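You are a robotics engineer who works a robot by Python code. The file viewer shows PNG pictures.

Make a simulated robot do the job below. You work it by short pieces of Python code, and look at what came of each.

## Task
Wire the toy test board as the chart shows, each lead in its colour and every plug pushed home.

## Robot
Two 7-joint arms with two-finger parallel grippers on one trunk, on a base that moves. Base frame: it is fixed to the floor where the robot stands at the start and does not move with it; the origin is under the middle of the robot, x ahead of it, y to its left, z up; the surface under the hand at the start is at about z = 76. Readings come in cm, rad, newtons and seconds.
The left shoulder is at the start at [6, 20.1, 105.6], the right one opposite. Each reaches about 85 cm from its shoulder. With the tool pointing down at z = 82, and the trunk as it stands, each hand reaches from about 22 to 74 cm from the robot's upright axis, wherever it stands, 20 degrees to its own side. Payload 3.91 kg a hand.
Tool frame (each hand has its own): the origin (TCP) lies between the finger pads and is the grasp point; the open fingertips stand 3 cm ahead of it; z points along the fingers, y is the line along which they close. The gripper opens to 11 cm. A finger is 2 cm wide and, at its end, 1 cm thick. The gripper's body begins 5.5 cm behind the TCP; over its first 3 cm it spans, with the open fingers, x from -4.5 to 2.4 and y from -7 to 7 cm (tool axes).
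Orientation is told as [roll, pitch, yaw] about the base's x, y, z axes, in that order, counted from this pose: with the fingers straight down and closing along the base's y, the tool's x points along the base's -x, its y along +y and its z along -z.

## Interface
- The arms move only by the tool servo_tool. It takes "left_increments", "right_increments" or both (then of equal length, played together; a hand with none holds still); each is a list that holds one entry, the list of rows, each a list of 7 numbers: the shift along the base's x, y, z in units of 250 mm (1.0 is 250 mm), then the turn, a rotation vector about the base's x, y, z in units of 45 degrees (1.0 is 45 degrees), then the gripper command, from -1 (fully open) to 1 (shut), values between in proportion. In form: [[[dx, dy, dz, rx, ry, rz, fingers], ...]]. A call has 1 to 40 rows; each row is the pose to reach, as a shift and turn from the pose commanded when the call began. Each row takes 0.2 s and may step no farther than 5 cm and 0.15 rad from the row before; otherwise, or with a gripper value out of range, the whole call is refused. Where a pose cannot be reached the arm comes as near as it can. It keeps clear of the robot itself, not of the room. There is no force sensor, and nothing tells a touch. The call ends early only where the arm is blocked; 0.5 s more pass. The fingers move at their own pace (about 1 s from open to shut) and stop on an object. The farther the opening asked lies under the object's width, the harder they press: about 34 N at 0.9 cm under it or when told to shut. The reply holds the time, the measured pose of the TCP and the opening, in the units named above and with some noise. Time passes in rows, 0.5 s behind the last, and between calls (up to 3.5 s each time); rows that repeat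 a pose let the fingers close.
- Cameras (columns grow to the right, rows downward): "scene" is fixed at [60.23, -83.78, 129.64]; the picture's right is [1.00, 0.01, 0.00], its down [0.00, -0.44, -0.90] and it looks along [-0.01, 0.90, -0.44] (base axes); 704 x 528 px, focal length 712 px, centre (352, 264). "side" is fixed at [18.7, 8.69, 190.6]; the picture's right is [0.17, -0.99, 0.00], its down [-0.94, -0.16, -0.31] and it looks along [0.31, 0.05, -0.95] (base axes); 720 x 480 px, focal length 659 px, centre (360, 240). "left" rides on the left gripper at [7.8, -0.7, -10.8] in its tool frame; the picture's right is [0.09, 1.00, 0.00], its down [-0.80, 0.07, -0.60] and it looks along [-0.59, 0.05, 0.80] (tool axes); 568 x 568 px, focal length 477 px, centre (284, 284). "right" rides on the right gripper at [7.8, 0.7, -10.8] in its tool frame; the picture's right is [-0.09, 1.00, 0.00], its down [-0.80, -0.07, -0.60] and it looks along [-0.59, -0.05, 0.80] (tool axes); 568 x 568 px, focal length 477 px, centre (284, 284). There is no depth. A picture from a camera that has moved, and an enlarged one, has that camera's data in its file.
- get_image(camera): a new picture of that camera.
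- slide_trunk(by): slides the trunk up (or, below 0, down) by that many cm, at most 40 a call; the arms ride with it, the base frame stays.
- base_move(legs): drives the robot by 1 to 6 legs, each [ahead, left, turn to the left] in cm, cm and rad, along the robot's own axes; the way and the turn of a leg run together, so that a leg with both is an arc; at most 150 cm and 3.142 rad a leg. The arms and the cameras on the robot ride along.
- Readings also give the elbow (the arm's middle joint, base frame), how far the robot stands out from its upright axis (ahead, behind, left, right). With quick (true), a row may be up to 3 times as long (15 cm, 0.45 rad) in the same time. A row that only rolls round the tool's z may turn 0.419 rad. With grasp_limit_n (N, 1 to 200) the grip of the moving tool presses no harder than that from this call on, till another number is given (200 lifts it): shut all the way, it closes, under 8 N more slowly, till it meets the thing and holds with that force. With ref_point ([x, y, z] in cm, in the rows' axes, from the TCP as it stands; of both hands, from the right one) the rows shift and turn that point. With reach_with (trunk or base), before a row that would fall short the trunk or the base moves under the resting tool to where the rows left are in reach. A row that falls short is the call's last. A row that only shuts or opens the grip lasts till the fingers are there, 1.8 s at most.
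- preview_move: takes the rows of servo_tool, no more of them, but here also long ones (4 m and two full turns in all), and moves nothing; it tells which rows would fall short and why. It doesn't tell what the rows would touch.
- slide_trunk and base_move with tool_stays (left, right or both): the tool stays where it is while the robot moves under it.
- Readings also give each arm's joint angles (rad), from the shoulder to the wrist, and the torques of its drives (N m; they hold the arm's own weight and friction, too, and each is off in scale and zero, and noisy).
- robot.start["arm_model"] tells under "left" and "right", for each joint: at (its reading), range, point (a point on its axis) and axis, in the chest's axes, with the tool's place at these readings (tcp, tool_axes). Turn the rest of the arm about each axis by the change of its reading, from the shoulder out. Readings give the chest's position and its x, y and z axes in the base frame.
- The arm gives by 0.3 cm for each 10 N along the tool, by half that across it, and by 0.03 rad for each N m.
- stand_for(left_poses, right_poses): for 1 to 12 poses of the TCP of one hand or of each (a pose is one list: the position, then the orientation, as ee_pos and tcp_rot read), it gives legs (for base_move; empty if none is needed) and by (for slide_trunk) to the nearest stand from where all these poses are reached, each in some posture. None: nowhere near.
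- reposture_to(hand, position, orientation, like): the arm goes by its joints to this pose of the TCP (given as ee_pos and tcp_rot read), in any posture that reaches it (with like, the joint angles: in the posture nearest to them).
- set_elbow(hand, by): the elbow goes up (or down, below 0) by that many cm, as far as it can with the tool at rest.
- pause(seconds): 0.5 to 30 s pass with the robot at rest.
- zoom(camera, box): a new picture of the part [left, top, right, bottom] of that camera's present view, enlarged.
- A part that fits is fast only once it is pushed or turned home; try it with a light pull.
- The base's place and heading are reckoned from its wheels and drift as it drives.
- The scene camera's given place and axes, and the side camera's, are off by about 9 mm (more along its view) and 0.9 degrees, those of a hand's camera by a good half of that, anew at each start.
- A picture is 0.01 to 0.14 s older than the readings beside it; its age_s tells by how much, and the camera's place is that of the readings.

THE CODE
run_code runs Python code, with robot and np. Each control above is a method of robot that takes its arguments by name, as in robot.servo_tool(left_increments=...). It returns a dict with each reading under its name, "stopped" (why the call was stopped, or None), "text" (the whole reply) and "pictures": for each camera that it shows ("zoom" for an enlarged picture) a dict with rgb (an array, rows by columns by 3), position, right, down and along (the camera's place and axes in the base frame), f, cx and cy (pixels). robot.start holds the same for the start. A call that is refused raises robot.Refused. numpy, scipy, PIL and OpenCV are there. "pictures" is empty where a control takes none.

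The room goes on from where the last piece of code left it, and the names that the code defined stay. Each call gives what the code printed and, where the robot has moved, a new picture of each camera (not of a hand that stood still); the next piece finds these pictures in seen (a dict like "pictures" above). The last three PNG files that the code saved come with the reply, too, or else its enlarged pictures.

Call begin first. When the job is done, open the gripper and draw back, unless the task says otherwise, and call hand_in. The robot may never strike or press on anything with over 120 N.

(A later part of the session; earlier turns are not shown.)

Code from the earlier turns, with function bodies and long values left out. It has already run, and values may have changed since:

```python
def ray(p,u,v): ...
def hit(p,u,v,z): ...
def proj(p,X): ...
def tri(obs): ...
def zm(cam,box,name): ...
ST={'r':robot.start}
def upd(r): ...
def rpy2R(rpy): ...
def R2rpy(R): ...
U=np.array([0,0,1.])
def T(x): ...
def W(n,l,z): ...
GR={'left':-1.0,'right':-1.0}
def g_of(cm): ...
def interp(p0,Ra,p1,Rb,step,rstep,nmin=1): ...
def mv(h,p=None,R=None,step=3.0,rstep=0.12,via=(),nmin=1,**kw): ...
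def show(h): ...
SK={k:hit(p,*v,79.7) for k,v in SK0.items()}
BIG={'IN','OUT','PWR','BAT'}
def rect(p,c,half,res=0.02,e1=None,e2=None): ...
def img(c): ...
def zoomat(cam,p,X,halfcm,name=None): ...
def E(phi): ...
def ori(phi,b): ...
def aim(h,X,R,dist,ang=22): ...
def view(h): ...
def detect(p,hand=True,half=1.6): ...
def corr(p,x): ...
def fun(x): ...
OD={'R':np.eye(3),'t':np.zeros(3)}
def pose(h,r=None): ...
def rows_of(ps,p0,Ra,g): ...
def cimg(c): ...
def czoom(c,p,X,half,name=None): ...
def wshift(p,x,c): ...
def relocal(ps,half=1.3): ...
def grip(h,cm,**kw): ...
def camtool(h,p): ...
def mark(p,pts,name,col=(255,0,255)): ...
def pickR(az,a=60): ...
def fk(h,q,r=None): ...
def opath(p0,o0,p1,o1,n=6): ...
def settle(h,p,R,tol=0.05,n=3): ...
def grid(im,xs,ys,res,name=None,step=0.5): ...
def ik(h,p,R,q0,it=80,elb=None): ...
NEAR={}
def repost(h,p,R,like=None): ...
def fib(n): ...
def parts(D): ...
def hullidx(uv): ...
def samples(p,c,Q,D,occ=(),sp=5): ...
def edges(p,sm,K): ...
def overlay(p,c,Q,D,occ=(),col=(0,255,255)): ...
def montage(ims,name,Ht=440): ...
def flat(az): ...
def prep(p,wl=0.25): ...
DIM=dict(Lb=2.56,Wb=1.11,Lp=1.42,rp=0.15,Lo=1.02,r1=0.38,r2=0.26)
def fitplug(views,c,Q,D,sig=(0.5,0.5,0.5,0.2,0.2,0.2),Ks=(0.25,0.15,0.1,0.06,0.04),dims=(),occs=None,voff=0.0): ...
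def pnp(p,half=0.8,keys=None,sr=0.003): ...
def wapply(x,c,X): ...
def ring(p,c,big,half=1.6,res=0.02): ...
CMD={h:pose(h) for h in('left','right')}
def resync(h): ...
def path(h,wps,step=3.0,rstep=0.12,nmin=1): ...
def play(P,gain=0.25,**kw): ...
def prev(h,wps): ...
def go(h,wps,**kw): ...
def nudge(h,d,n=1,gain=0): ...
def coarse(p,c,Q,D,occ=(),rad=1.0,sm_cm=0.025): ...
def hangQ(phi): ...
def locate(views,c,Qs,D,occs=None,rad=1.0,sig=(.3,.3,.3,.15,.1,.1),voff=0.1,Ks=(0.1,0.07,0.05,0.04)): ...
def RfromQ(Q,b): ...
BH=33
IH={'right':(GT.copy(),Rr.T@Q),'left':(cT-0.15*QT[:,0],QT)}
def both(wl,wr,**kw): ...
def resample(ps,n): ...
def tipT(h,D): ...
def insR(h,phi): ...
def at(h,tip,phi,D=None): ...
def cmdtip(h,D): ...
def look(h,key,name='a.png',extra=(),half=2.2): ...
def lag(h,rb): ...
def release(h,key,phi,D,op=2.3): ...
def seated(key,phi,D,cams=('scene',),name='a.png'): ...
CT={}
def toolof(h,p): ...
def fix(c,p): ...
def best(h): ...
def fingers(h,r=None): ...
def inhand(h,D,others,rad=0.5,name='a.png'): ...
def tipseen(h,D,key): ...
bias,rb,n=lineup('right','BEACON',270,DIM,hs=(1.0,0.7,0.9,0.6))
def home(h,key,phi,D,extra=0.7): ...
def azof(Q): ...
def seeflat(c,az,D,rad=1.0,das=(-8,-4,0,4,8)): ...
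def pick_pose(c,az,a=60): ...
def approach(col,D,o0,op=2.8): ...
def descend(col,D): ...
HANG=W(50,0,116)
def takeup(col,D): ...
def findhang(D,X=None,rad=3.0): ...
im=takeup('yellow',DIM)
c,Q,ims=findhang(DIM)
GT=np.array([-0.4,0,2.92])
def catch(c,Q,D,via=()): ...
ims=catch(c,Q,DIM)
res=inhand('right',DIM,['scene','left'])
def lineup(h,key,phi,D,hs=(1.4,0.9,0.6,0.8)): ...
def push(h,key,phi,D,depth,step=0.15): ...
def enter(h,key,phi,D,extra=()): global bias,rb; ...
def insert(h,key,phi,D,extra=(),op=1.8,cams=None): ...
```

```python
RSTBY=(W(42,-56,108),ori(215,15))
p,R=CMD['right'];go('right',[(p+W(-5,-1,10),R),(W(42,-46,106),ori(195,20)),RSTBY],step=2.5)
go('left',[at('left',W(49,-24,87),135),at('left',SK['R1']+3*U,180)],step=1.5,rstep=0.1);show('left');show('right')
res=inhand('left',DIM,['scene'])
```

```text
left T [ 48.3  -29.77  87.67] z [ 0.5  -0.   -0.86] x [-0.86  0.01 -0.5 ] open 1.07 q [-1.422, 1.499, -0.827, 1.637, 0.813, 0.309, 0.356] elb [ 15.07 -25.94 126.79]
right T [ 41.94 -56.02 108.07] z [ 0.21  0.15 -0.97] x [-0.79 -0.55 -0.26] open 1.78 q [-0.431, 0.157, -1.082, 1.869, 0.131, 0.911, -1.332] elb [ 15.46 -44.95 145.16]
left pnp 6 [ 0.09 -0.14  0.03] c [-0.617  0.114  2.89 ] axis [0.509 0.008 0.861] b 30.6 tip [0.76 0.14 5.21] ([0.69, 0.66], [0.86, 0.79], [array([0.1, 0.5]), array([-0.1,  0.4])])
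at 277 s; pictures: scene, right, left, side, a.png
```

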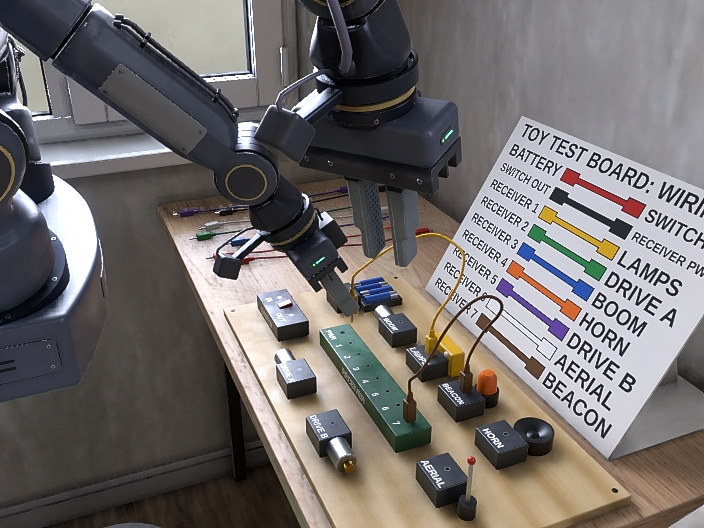

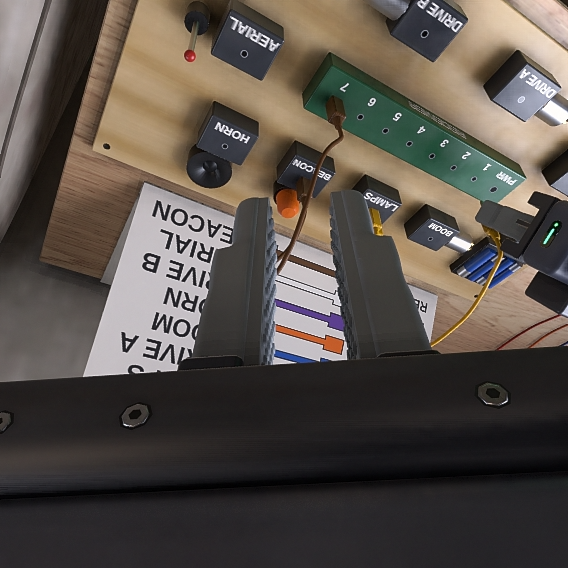

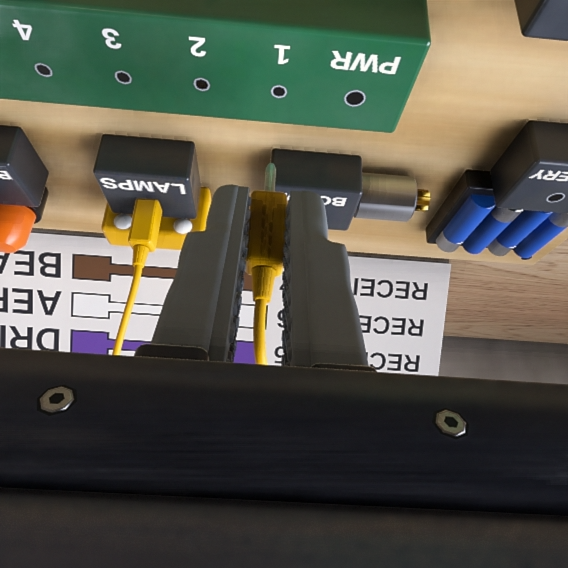

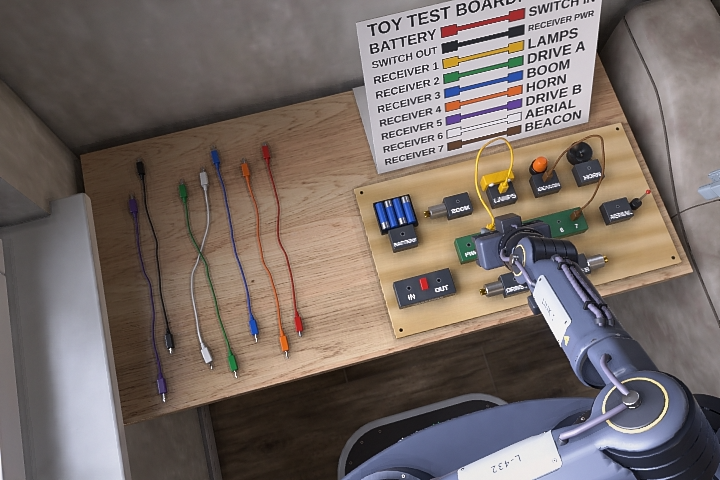

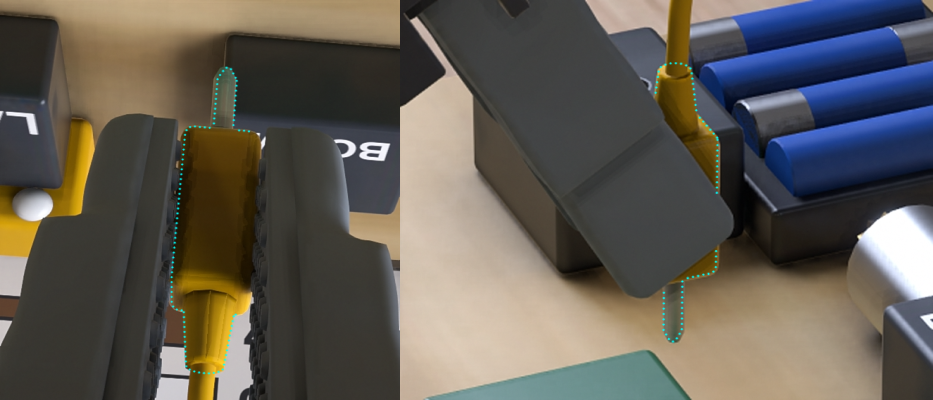

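```python
IH['left']=res
insert('left','R1',180,DIM);show('left')
```

```text
1.4 [ 0.06 -0.1   1.32] 5 True | 0.9 [-0.03 -0.01  0.91] 5 True | 0.6 [-0.04 -0.06  0.61] 5 True | 0.8 [-0.   -0.02  0.84] 5 True | bias [ 0.03 -0.13 -0.06] sd [0.01 0.03 0.02]
depth 0.30 lag [-0.05 -0.18  0.05] seen [-0.01  0.03 -0.29] 4
depth 0.55 lag [0.08 0.02 0.14] seen [-0.01  0.03 -0.44] 3
depth 0.92 lag [-0.07  0.01  0.09] seen [-0.01  0.03 -0.79] 3
depth 1.52 lag [0.01 0.01 0.14] seen [-0.01  0.03 -1.3 ] 3
depth 1.82 lag [-0.03 -0.14  0.4 ] seen [-0.    0.03 -1.42] 3
depth 2.12 lag [-0.05 -0.14  0.69] seen [-0.    0.03 -1.42] 3
reached 1.43
R1 height above seat -0.01 [0.94]
R1 height above seat -0.00 [0.78]
left T [ 41.99 -29.55  89.78] z [ 0.51 -0.   -0.86] x [-0.86 -0.   -0.51] open 1.78 q [-1.607, 1.428, -0.822, 1.808, 0.819, 0.295, 0.438] elb [  9.38 -25.39 129.2 ]
at 291 s; pictures: scene, left, side, b.png, c.png
```

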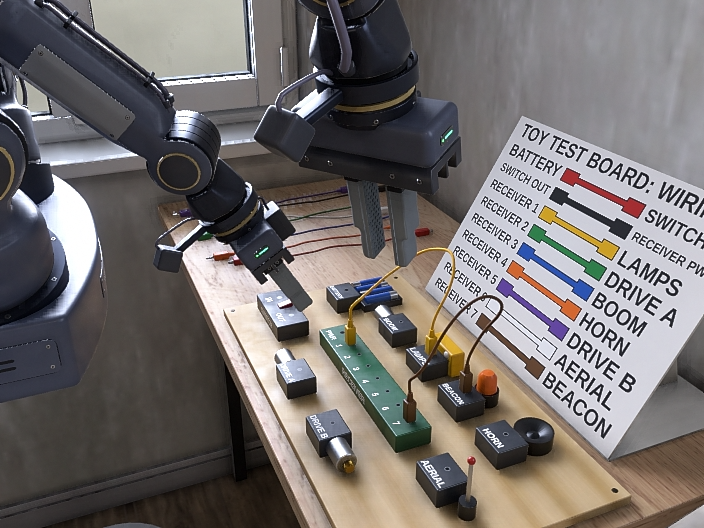

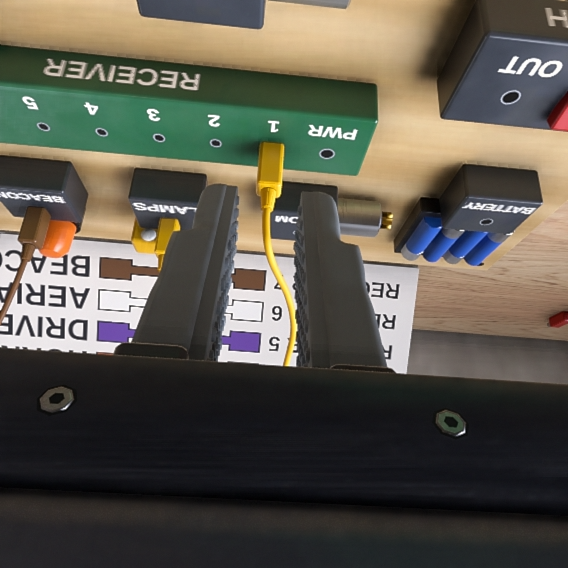

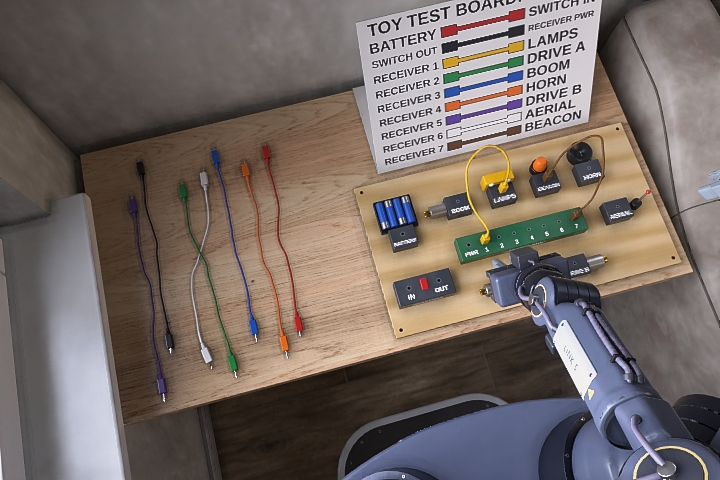

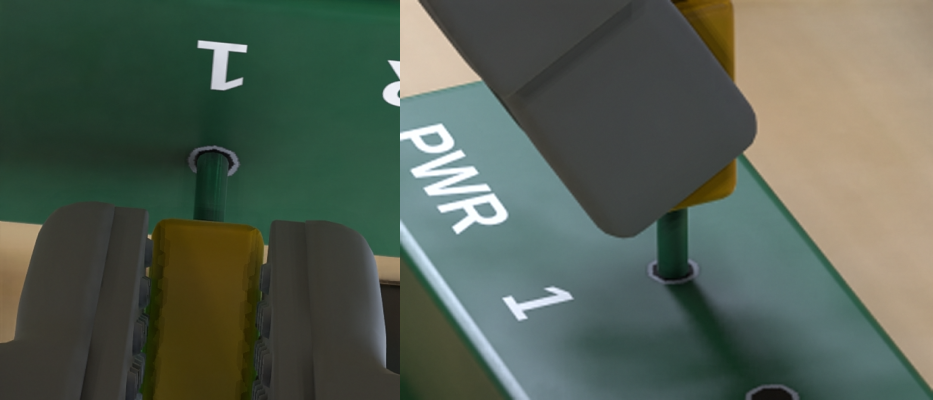

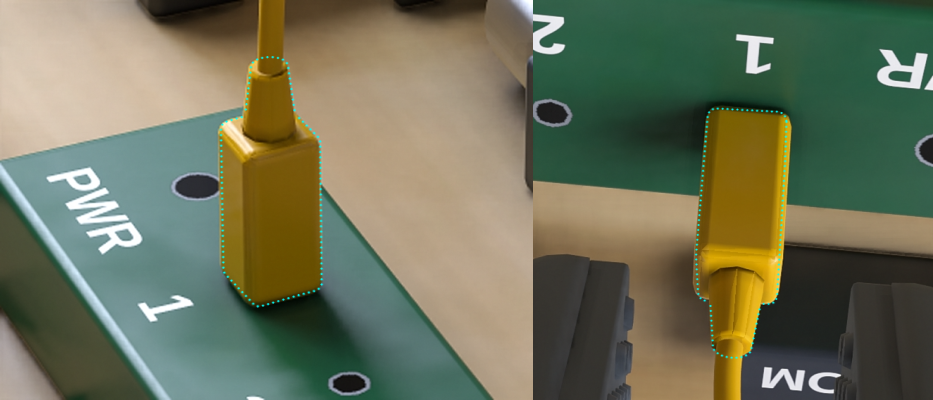

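```python
def repost(h,p,R,like=None):
    po=OD['R'].T@(p-OD['t']);kw={} if like is None else {'like':[float(x) for x in like]}
    r=upd(robot.reposture_to(hand=h,position=[float(x) for x in po],orientation=[float(x) for x in R2rpy(OD['R'].T@R)],**kw));resync(h)
    if np.linalg.norm(CMD[h][0]-p)<0.4: CMD[h]=((CMD[h][0]+p)/2,CMD[h][1])
    return r
p,R=CMD['left'];go('left',[(p+W(-1,3,9),ori(178,20)),(W(42,-12,104),ori(176,5)),(W(44,0,104),ori(176,0))],step=2.5);show('left')
```

```text
left T [4.387e+01 3.000e-02 1.040e+02] z [ 0. -0. -1.] x [-1.    0.07 -0.  ] open 1.78 q [-1.107, 0.695, -1.171, 1.979, 0.367, 0.892, -0.281] elb [ 20.16  -4.75 143.89]
at 295 s; pictures: scene, left, side
```

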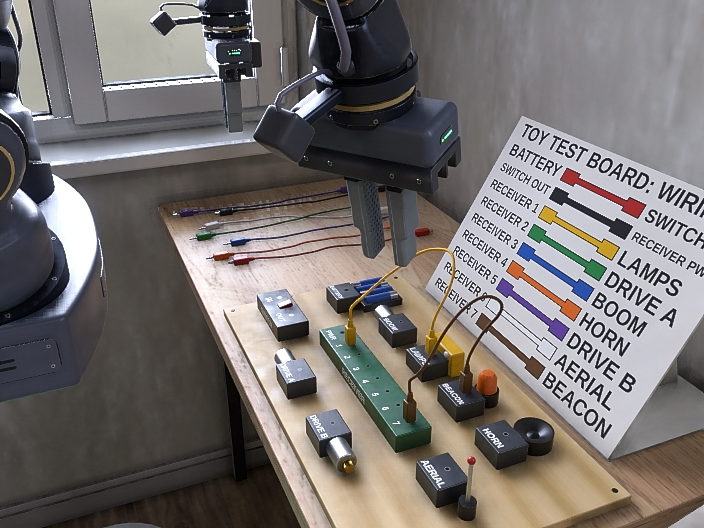

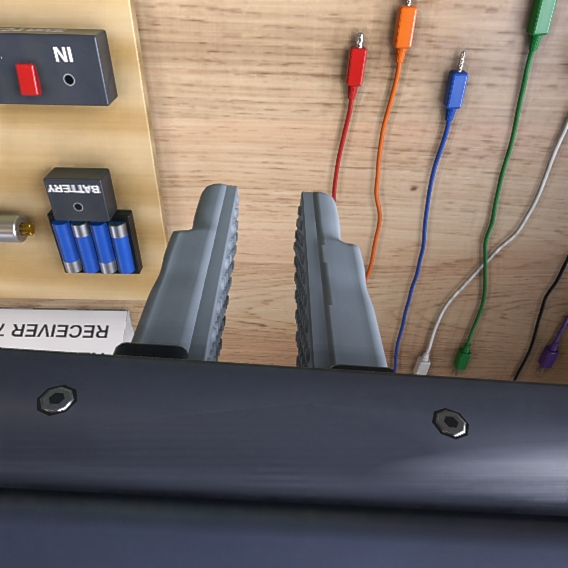

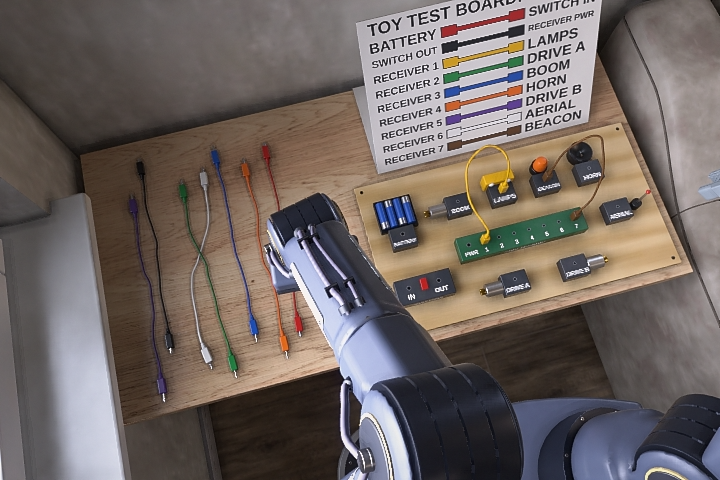

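```python
QL=[0.0,0.41,0.3,1.93,-0.55,1.0,0.55]
def reset_left(): repost('left',W(45,0,105),ori(176,0),QL);show('left')
def reset_right():
    q,e,el=ik('right',*RSTBY,[0.9,0.4,0.6,1.7,-0.5,1.0,-0.9]);repost('right',*RSTBY,q);show('right')
reset_left();reset_right()
im1=approach('orange',DIM,(176,0),op=2.4)
im=takeup('orange',DIM);c,Q,ims=findhang(DIM);montage([im]+ims,'a.png',360)
```

```text
left T [ 4.5030e+01 -5.0000e-02  1.0495e+02] z [ 0.  0. -1.] x [-1.    0.07 -0.  ] open 1.78 q [-0.021, 0.398, 0.272, 1.927, -0.534, 0.998, 0.532] elb [ 23.44  14.96 142.57]
right T [ 41.89 -56.11 108.01] z [ 0.21  0.15 -0.97] x [-0.79 -0.55 -0.26] open 1.78 q [1.07, 0.099, 0.55, 1.869, -0.138, 0.906, -1.1] elb [ 12.   -50.16 143.36]
left T [44.64  8.76 81.39] z [-0.87  0.03 -0.49] x [-0.49  0.02  0.87] open 2.4 q [0.225, 1.414, 0.052, 1.038, -0.429, 1.747, 0.15] elb [ 42.8   13.34 115.37]
plug [42.13  8.98 76.55] 179.5 ([0.59], [0.75])
plug [42.15  8.93 76.55] 180.0 ([0.71], [0.75])
opening 1.09
opening 1.09
hanging [50.05 -5.17 85.69] phi 268 axis [-0.01  0.04 -1.  ] ([0.69, 0.65], [0.82, 0.9], [array([-0.1,  0. ]), array([-0. , -0.1])])
at 333 s; pictures: scene, left, side, a.png
```

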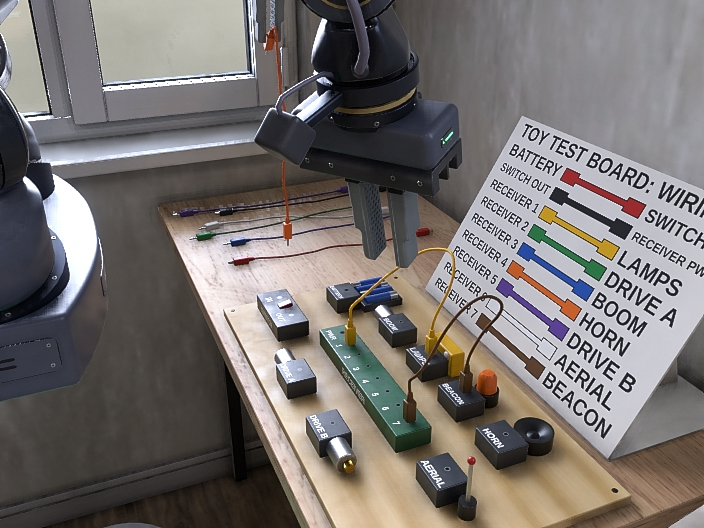

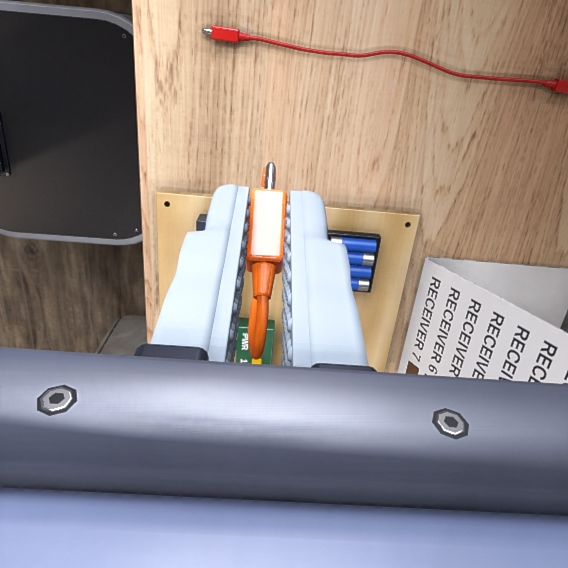

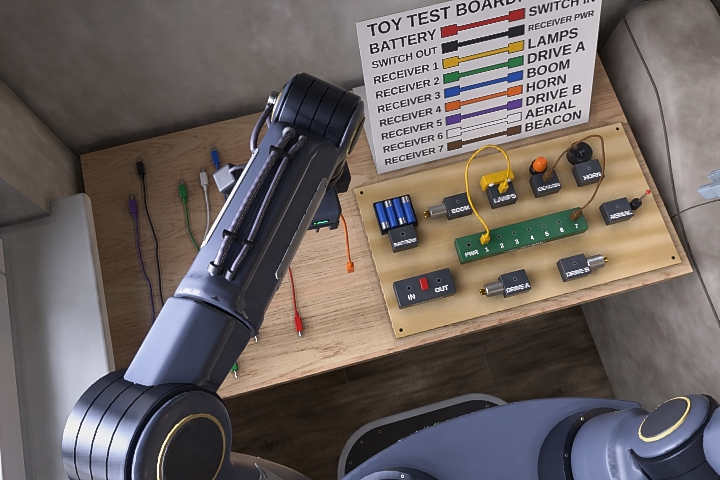

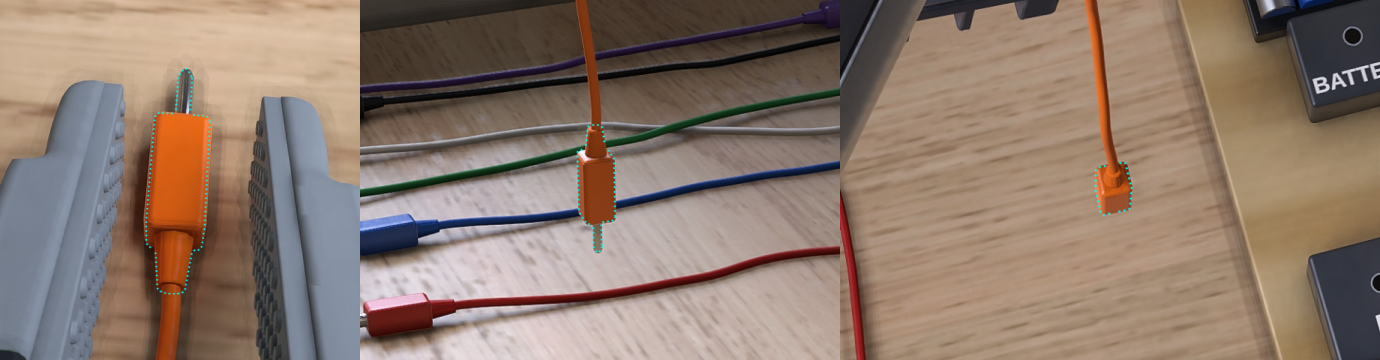

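```python
ims=catch(c,Q,DIM,via=[(W(44,-32,108),ori(250,25))]);montage(ims,'b.png',300)
both([(W(50,-2,114),ori(90,0)),at('left',W(49,-8,104),100),at('left',W(47,-22,101),130),at('left',W(47,-36,99),165),at('left',W(48.5,-38,91),178),at('left',SK['R4']+3*U,180)],
     [at('right',W(50,-11,92),265),at('right',W(52,-25,100),262),at('right',W(54,-39,101),262),at('right',W(57,-54,99),265),at('right',W(58,-54.5,91),268),at('right',SK['HORN']+W(0,-0.5,3),270)],step=2,rstep=0.1)
show('left');show('right')
resL=inhand('left',DIM,['scene'])
```

```text
right T [50.1  -9.64 87.91] z [ 0.02  0.58 -0.81] x [-0.03 -0.81 -0.58] open 2.99 q [0.106, 1.143, 0.492, 1.717, -0.586, 0.33, -0.874] elb [ 41.09 -43.62 124.87]
hanging [49.73 -5.19 85.64] shift [-0.32 -0.02 -0.05] ([0.68, 0.75], [0.7, 0.9], [array([-11.6,   4.6]), array([2.8, 7.9])])
opening 1.1
left T [ 48.25 -37.78  87.51] z [ 0.5  -0.   -0.87] x [-0.87  0.   -0.5 ] open 1.09 q [-1.203, 1.424, -0.414, 1.346, -0.459, 0.482, 1.44] elb [ 22.64 -23.26 128.32]
right T [ 58.35 -55.12  87.48] z [ 0.01  0.54 -0.84] x [ 0.   -0.84 -0.54] open 1.09 q [0.899, 1.15, 0.735, 1.004, -0.483, 1.265, -1.894] elb [ 29.88 -63.09 117.9 ]
left pnp 6 [ 0.04 -0.06  0.02] c [-0.619  0.093  3.04 ] axis [ 0.511 -0.007  0.86 ] b 30.7 tip [0.76 0.07 5.36] ([0.65, 0.68], [0.9, 0.94], [array([0.2, 0.7]), array([-0.2,  0.6])])
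at 351 s; pictures: scene, right, left, side, b.png, a.png
```

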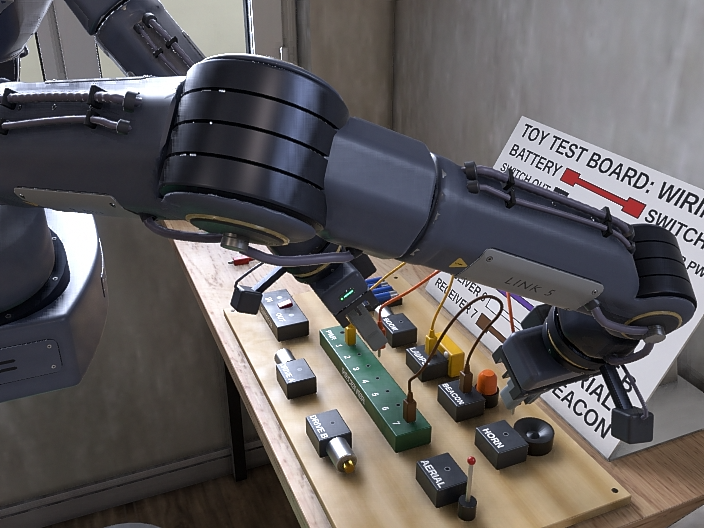

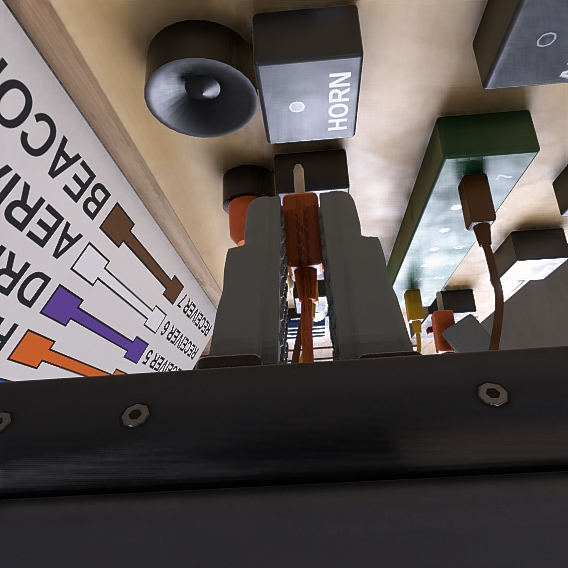

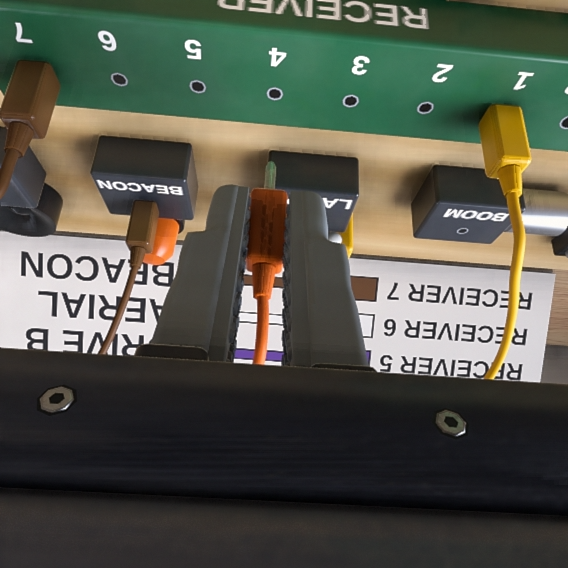

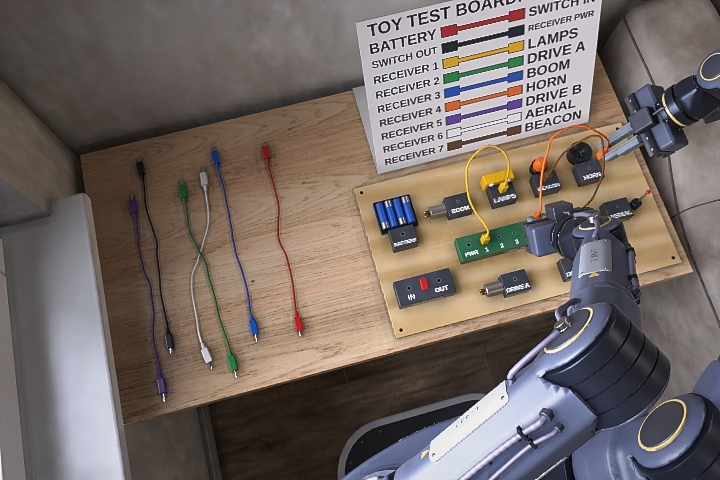

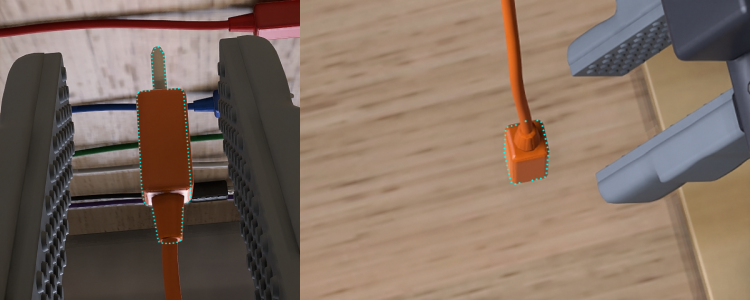

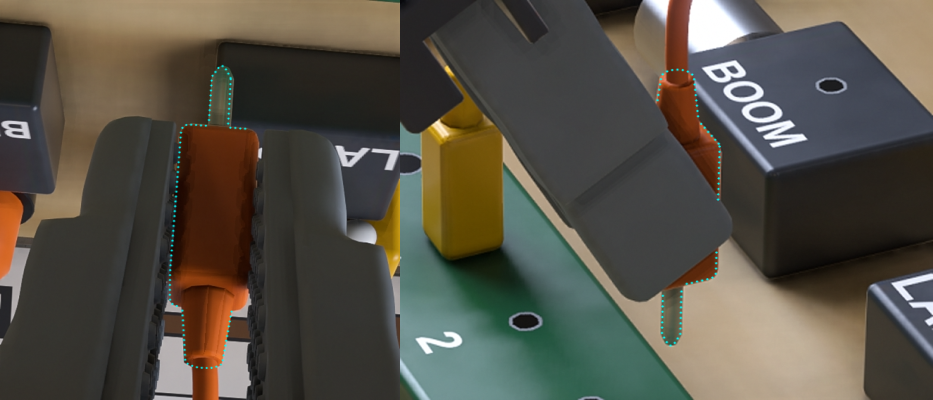

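```python
IH['left']=resL
insert('left','R4',180,DIM)
p,R=CMD['left'];go('left',[(p+W(0,0,3),R),(W(43,-36,93),ori(140,22))],step=1.5);show('left')
resR=inhand('right',DIM,['left'])
```

```text
1.4 [ 0.03 -0.11  1.32] 6 True | 0.9 [0.   0.07 0.92] 6 True | 0.6 [ 0.01 -0.04  0.61] 6 True | 0.8 [-0.04  0.06  0.83] 6 True | bias [ 0.03 -0.07 -0.06] sd [0.03 0.03 0.01]
depth 0.30 lag [ 0.06 -0.01  0.  ] seen [-0.01 -0.02 -0.26] 5
depth 0.55 lag [-0.09 -0.02  0.08] seen [-0.02 -0.02 -0.39] 5
depth 0.92 lag [-0.08 -0.09  0.15] seen [-0.02 -0.02 -0.72] 5
depth 1.52 lag [-0.1   0.06  0.35] seen [-0.01 -0.02 -1.17] 5
depth 1.82 lag [-0.04 -0.08  0.49] seen [-0.01 -0.02 -1.42] 5
depth 2.12 lag [-0.06 -0.08  0.78] seen [-0.01 -0.02 -1.42] 4
reached 1.34
R4 height above seat -0.03 [0.85]
R4 height above seat -0.02 [0.77]
left T [ 42.96 -36.02  93.12] z [ 0.28 -0.24 -0.93] x [-0.71  0.6  -0.37] open 1.76 q [-0.946, 1.089, -0.073, 1.646, -0.641, 0.367, 0.757] elb [ 27.72 -12.75 136.36]
left 6 [-0.05  0.05 -0.01]
right pnp 2 [ 0.11  0.01 -0.08] c [-0.408  0.033  2.798] axis [0.56  0.006 0.828] b 34.1 tip [1.1  0.05 5.03] ([0.57, 0.82], [0.75, 1.0], [array([-0.9,  1.1]), array([-0.8, -1. ])])
at 366 s; pictures: scene, left, side, b.png, c.png, a.png
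```

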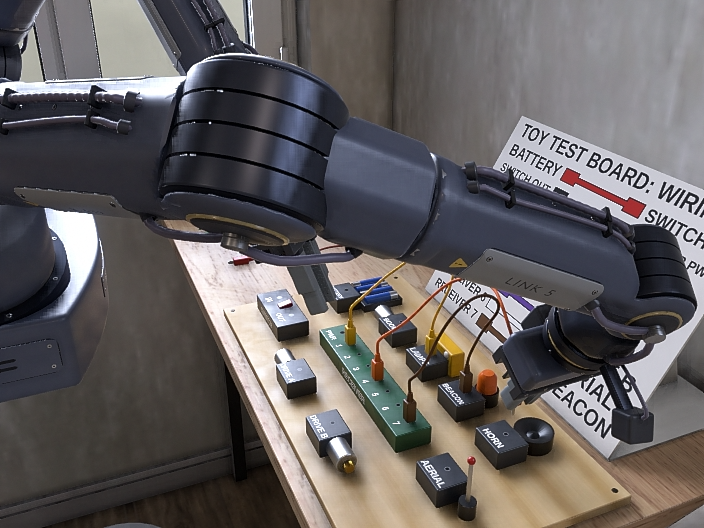

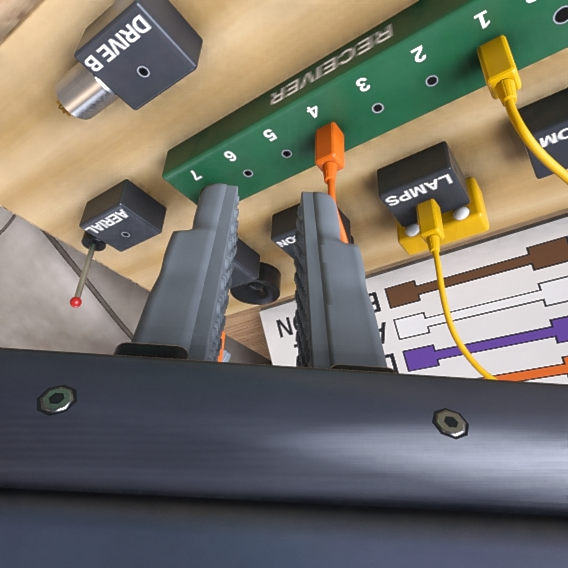

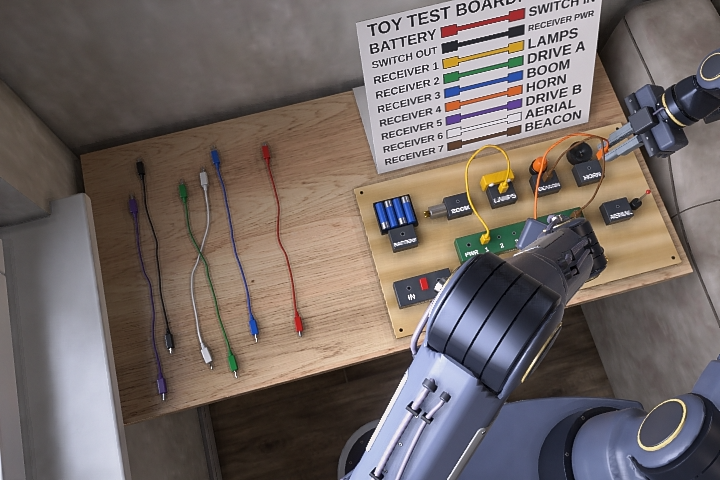

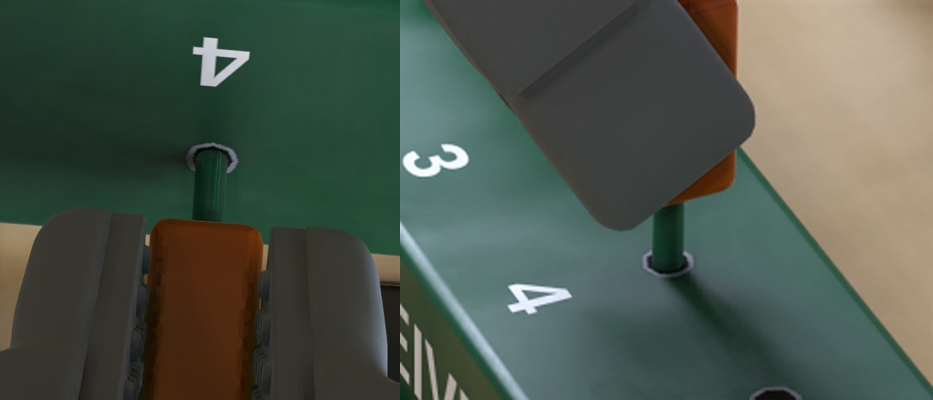

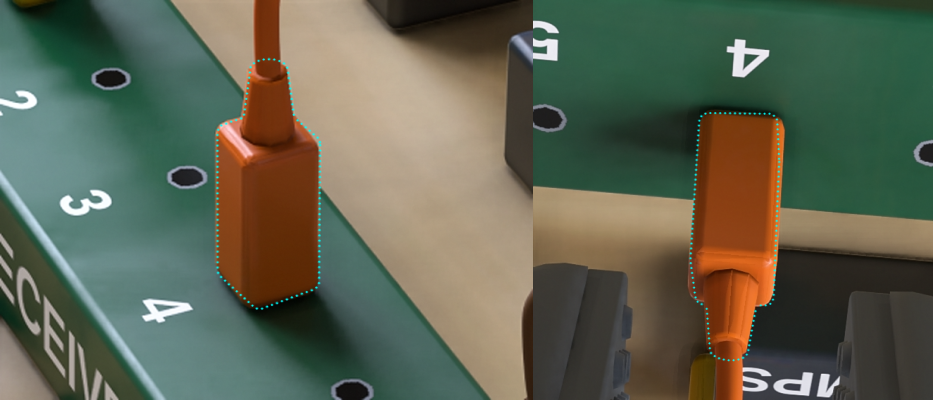

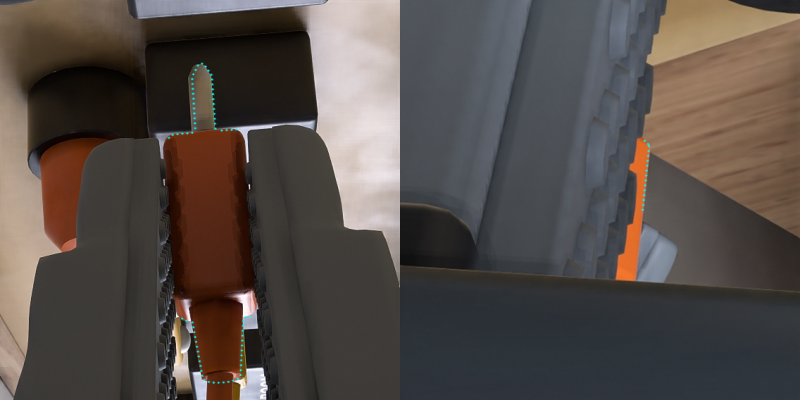

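```python
GR['left']=g_of(6.0);go('left',[(W(43,-36,93),ori(135,32))],step=1.5,rstep=0.04);upd(robot.pause(seconds=0.5))
resR=inhand('right',DIM,['left'])
```

```text
left 6 [-0.04  0.1   0.  ]
right pnp 2 [ 0.09  0.   -0.09] c [-0.406  0.033  2.796] axis [0.563 0.006 0.827] b 34.2 tip [1.11 0.05 5.03] ([0.56, 0.66], [0.75, 0.79], [array([-0.8,  1. ]), array([-0.7, -0.8])])
at 368 s; pictures: scene, left, side, a.png
```

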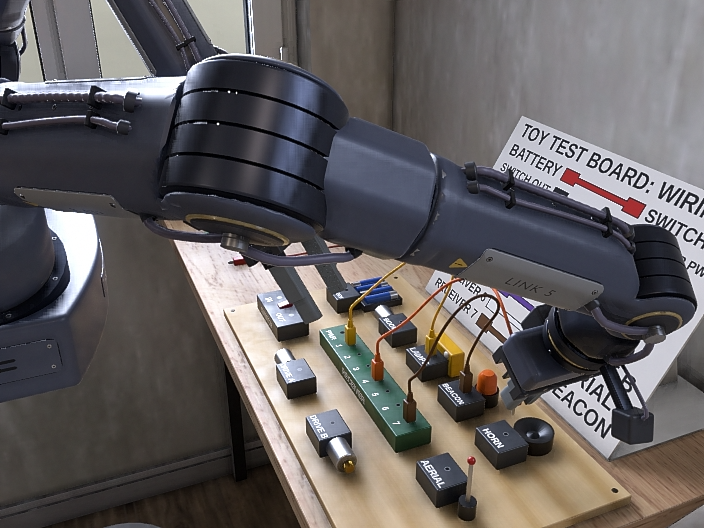

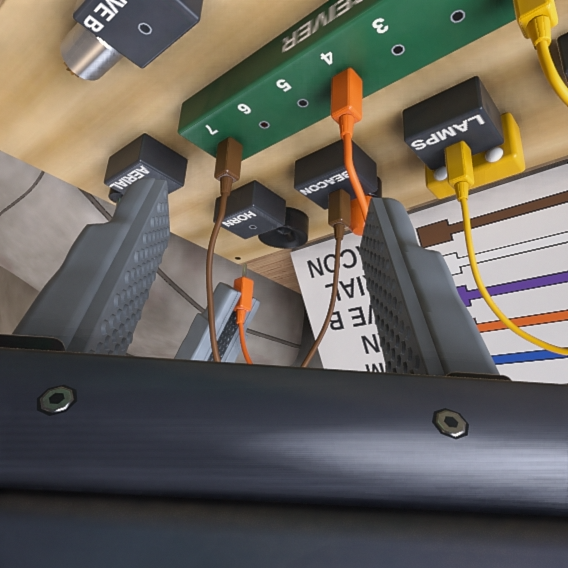

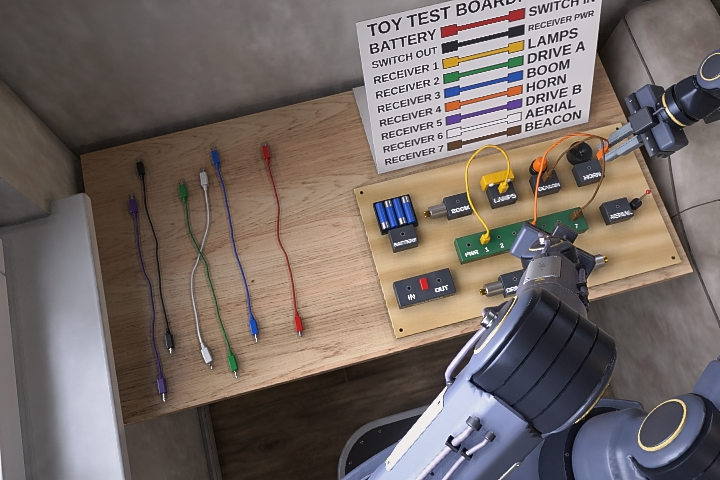

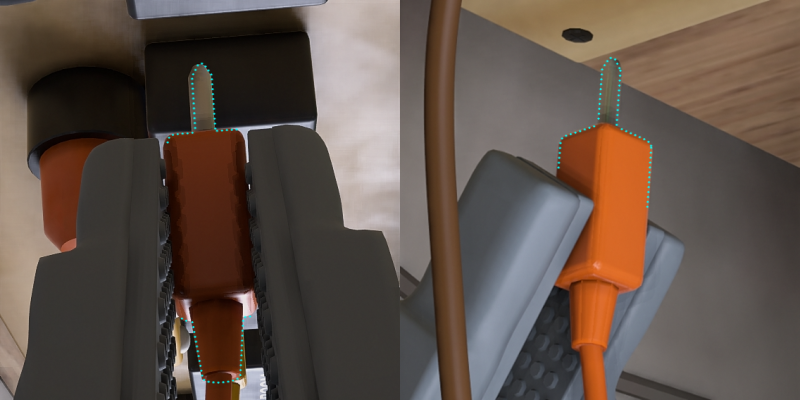

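```python
IH['right']=resR
insert('right','HORN',270,DIM,extra=('left',),cams=('right','left'))
```

```text
1.4 [ 0.11 -0.09  1.3 ] 1 True | 0.9 [0.1  0.09 0.7 ] 2 True | 0.6 [ 0.1  -0.11  0.79] 1 True | 0.8 [-0.   -0.12  0.95] 1 True | bias [ 0.1   0.09 -0.2 ] sd [0. 0. 0.]
Traceback (most recent call last):
  File "code54", line 2, in <module>
    insert('right','HORN',270,DIM,extra=('left',),cams=('right','left'))
    ~~~~~~^^^^^^^^^^^^^^^^^^^^^^^^^^^^^^^^^^^^^^^^^^^^^^^^^^^^^^^^^^^^^^
  File "code46", line 21, in insert
    enter(h,key,phi,D,extra);dep=home(h,key,phi,D);print('reached %.2f'%dep)
    ~~~~~^^^^^^^^^^^^^^^^^^^
  File "code46", line 15, in enter
    if n<3: look(h,key,'b.png',extra);raise RuntimeError('socket not seen well')
                                      ^^^^^^^^^^^^^^^^^^^^^^^^^^^^^^^^^^^^^^^^^^
RuntimeError: socket not seen well
at 370 s; pictures: scene, right, side, b.png
```

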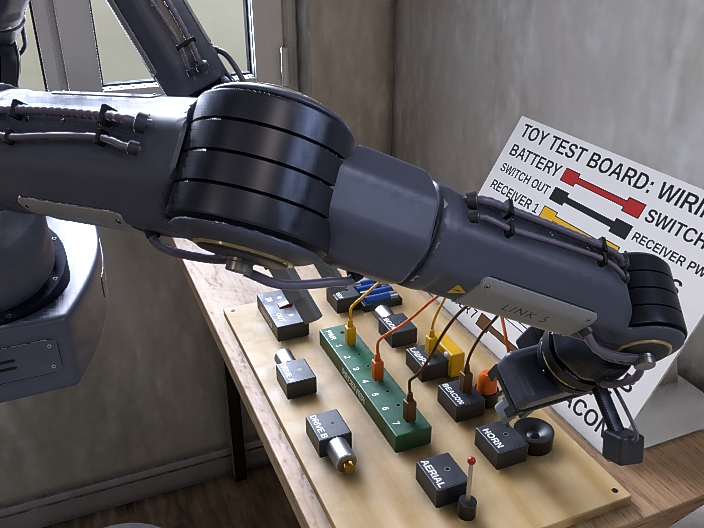

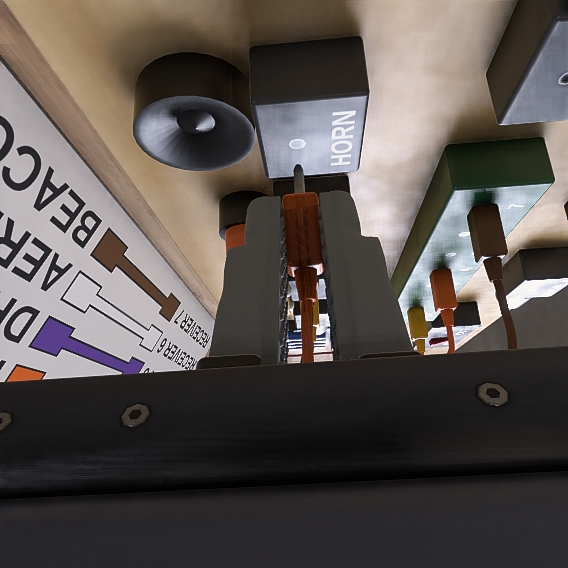

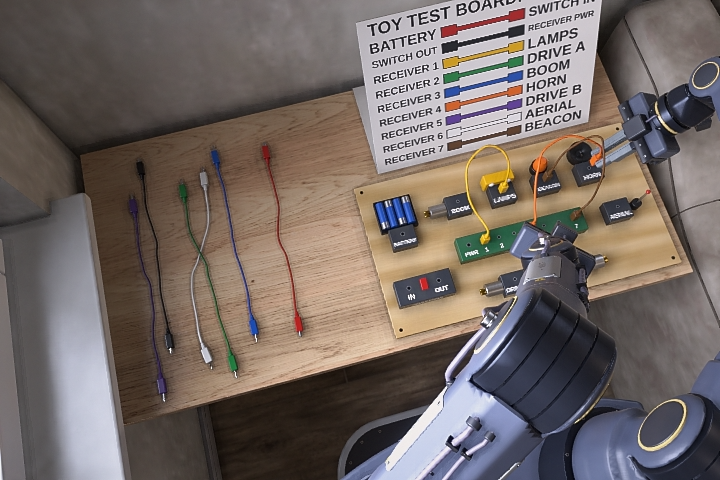

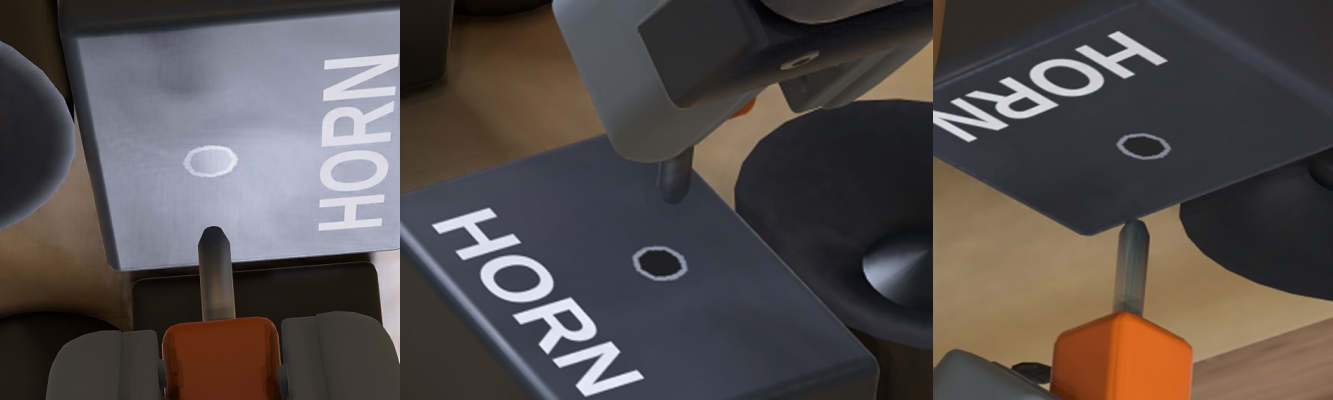

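```python
def tiprel(h,key,D,others,name=None):
    t,R=best(h);cT,QT=IH[h];X=t+R@cT;Q=R@QT;obs=[];ims=[]
    for cam in (h,)+tuple(others):
        p=cimg(cam);v=czoom(cam,p,SK[key]+1.6*U,3.0);Y,s=ring(v,SK[key],key in BIG,0.9)
        if s<0.7: print(cam,'no ring',round(s,2));continue
        e=proj(v,Y)-proj(v,SK[key]);tip=X+Q[:,0]*(D['Lb']/2+D['Lp'])
        if cam==h: uv=proj(v,tip)
        else:
            oc=fingers(h)+(fingers(cam) if cam in CT else []);u0,sc=coarse(v,X,Q,D,oc,0.6);w=dict(v);d=u0-proj(v,X);w['cx']+=d[0];w['cy']+=d[1]
            c2,Q2,_,_,ql=fitplug([w],X,Q,D,sig=(.1,.1,.1,.005,.005,.005),Ks=(0.07,0.05,0.04),occs=[oc]);uv=proj(w,c2+Q2[:,0]*(D['Lb']/2+D['Lp']));ims.append(overlay(w,c2,Q2,D,oc))
        obs.append((v,*(uv-e)))
    if name and ims: montage(ims,name,300)
    if len(obs)<2: return None,99
    b,res=tri(obs);return b,float(np.abs(res).max())
def lineup(h,key,phi,D,hs=(1.2,0.9,0.7,0.8),others=()):
    Es=[];Rs=[];bias=np.zeros(3)
    for z in hs:
        mv(h,*at(h,SK[key]+z*U-bias,phi,D),step=1.0,gain=0);b,a,o=tipseen(h,D,key);ok=len(o)>=2 and key in o
        if others:
            b2,res=tiprel(h,key,D,others,'a.png');print('[own',T(b-SK[key]),'res %.1f]'%res,end=' ');ok=res<5
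            if ok: b=b2
        if ok: Es.append(b-cmdtip(h,D));bias=np.mean(Es,0)
        Rs.append(a-cmdtip(h,D));print(z,T(b-SK[key]),len(o),ok,end=' | ')
    print('bias',T(bias),'sd',np.std(Es,0).round(2) if Es else None)
    return bias,np.mean(Rs,0),len(Es)
def enter(h,key,phi,D,extra=(),others=()):
    global bias,rb
    bias,rb,n=lineup(h,key,phi,D,others=others)
    if n<3: look(h,key,'b.png',extra);raise RuntimeError('socket not seen well')
    push(h,key,phi,D,0.3,0.1);look(h,key,'b.png',extra)
    s=push(h,key,phi,D,0.55,0.1)
    if s[2]>-0.15 or lag(h,rb)[2]>0.45:
        mv(h,*at(h,SK[key]+0.5*U-bias,phi,D),step=0.3,gain=0);raise RuntimeError('pin did not go in')
def insert(h,key,phi,D,extra=(),op=1.8,cams=None,others=()):
    enter(h,key,phi,D,extra,others);dep=home(h,key,phi,D);print('reached %.2f'%dep)
    if dep<D['Lp']-0.2:
        mv(h,*at(h,SK[key]-(dep+0.2)*U-bias,phi,D),step=0.3,gain=0);look(h,key,'c.png',extra);raise RuntimeError('not home')
    release(h,key,phi,D,op);seated(key,phi,D,cams or ('scene',h),'c.png')
insert('right','HORN',270,DIM,extra=('left',),cams=('right','left'),others=('left',))
```

```text
[own [0.19 0.11 1.04] res 0.3] 1.2 [0.19 0.05 1.1 ] 2 True | [own [-0.04 -0.11  0.94] res 0.3] 0.9 [-0.04  0.01  0.86] 1 True | right no ring 0.7
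[own [-0.02 -0.12  0.79] res 99.0] 0.7 [-0.02 -0.12  0.79] 1 False | [own [0.01 0.04 0.75] res 0.5] 0.8 [ 0.01 -0.02  0.81] 2 True | bias [ 0.18  0.05 -0.12] sd [0.02 0.01 0.02]
depth 0.30 lag [-0.01  0.21 -0.06] seen [-0.18 -0.02 -0.19] 0
depth 0.55 lag [ 0.01 -0.04 -0.06] seen [ 0.   -0.01 -0.46] 1
depth 0.92 lag [-0.1   0.17  0.18] seen [-0.18 -0.02 -0.76] 0
depth 1.52 lag [-0.04  0.09  0.15] seen [-0.17 -0.03 -1.36] 0
depth 1.82 lag [0.05 0.   0.37] seen [-0.07 -0.05 -1.3 ] 0
depth 2.12 lag [ 0.07 -0.02  0.66] seen [-0.08 -0.06 -1.31] 0
reached 1.46
HORN height above seat -0.03 [0.88]
HORN height above seat -0.01 [0.85]
at 383 s; pictures: scene, right, side, a.png, b.png, c.png
```

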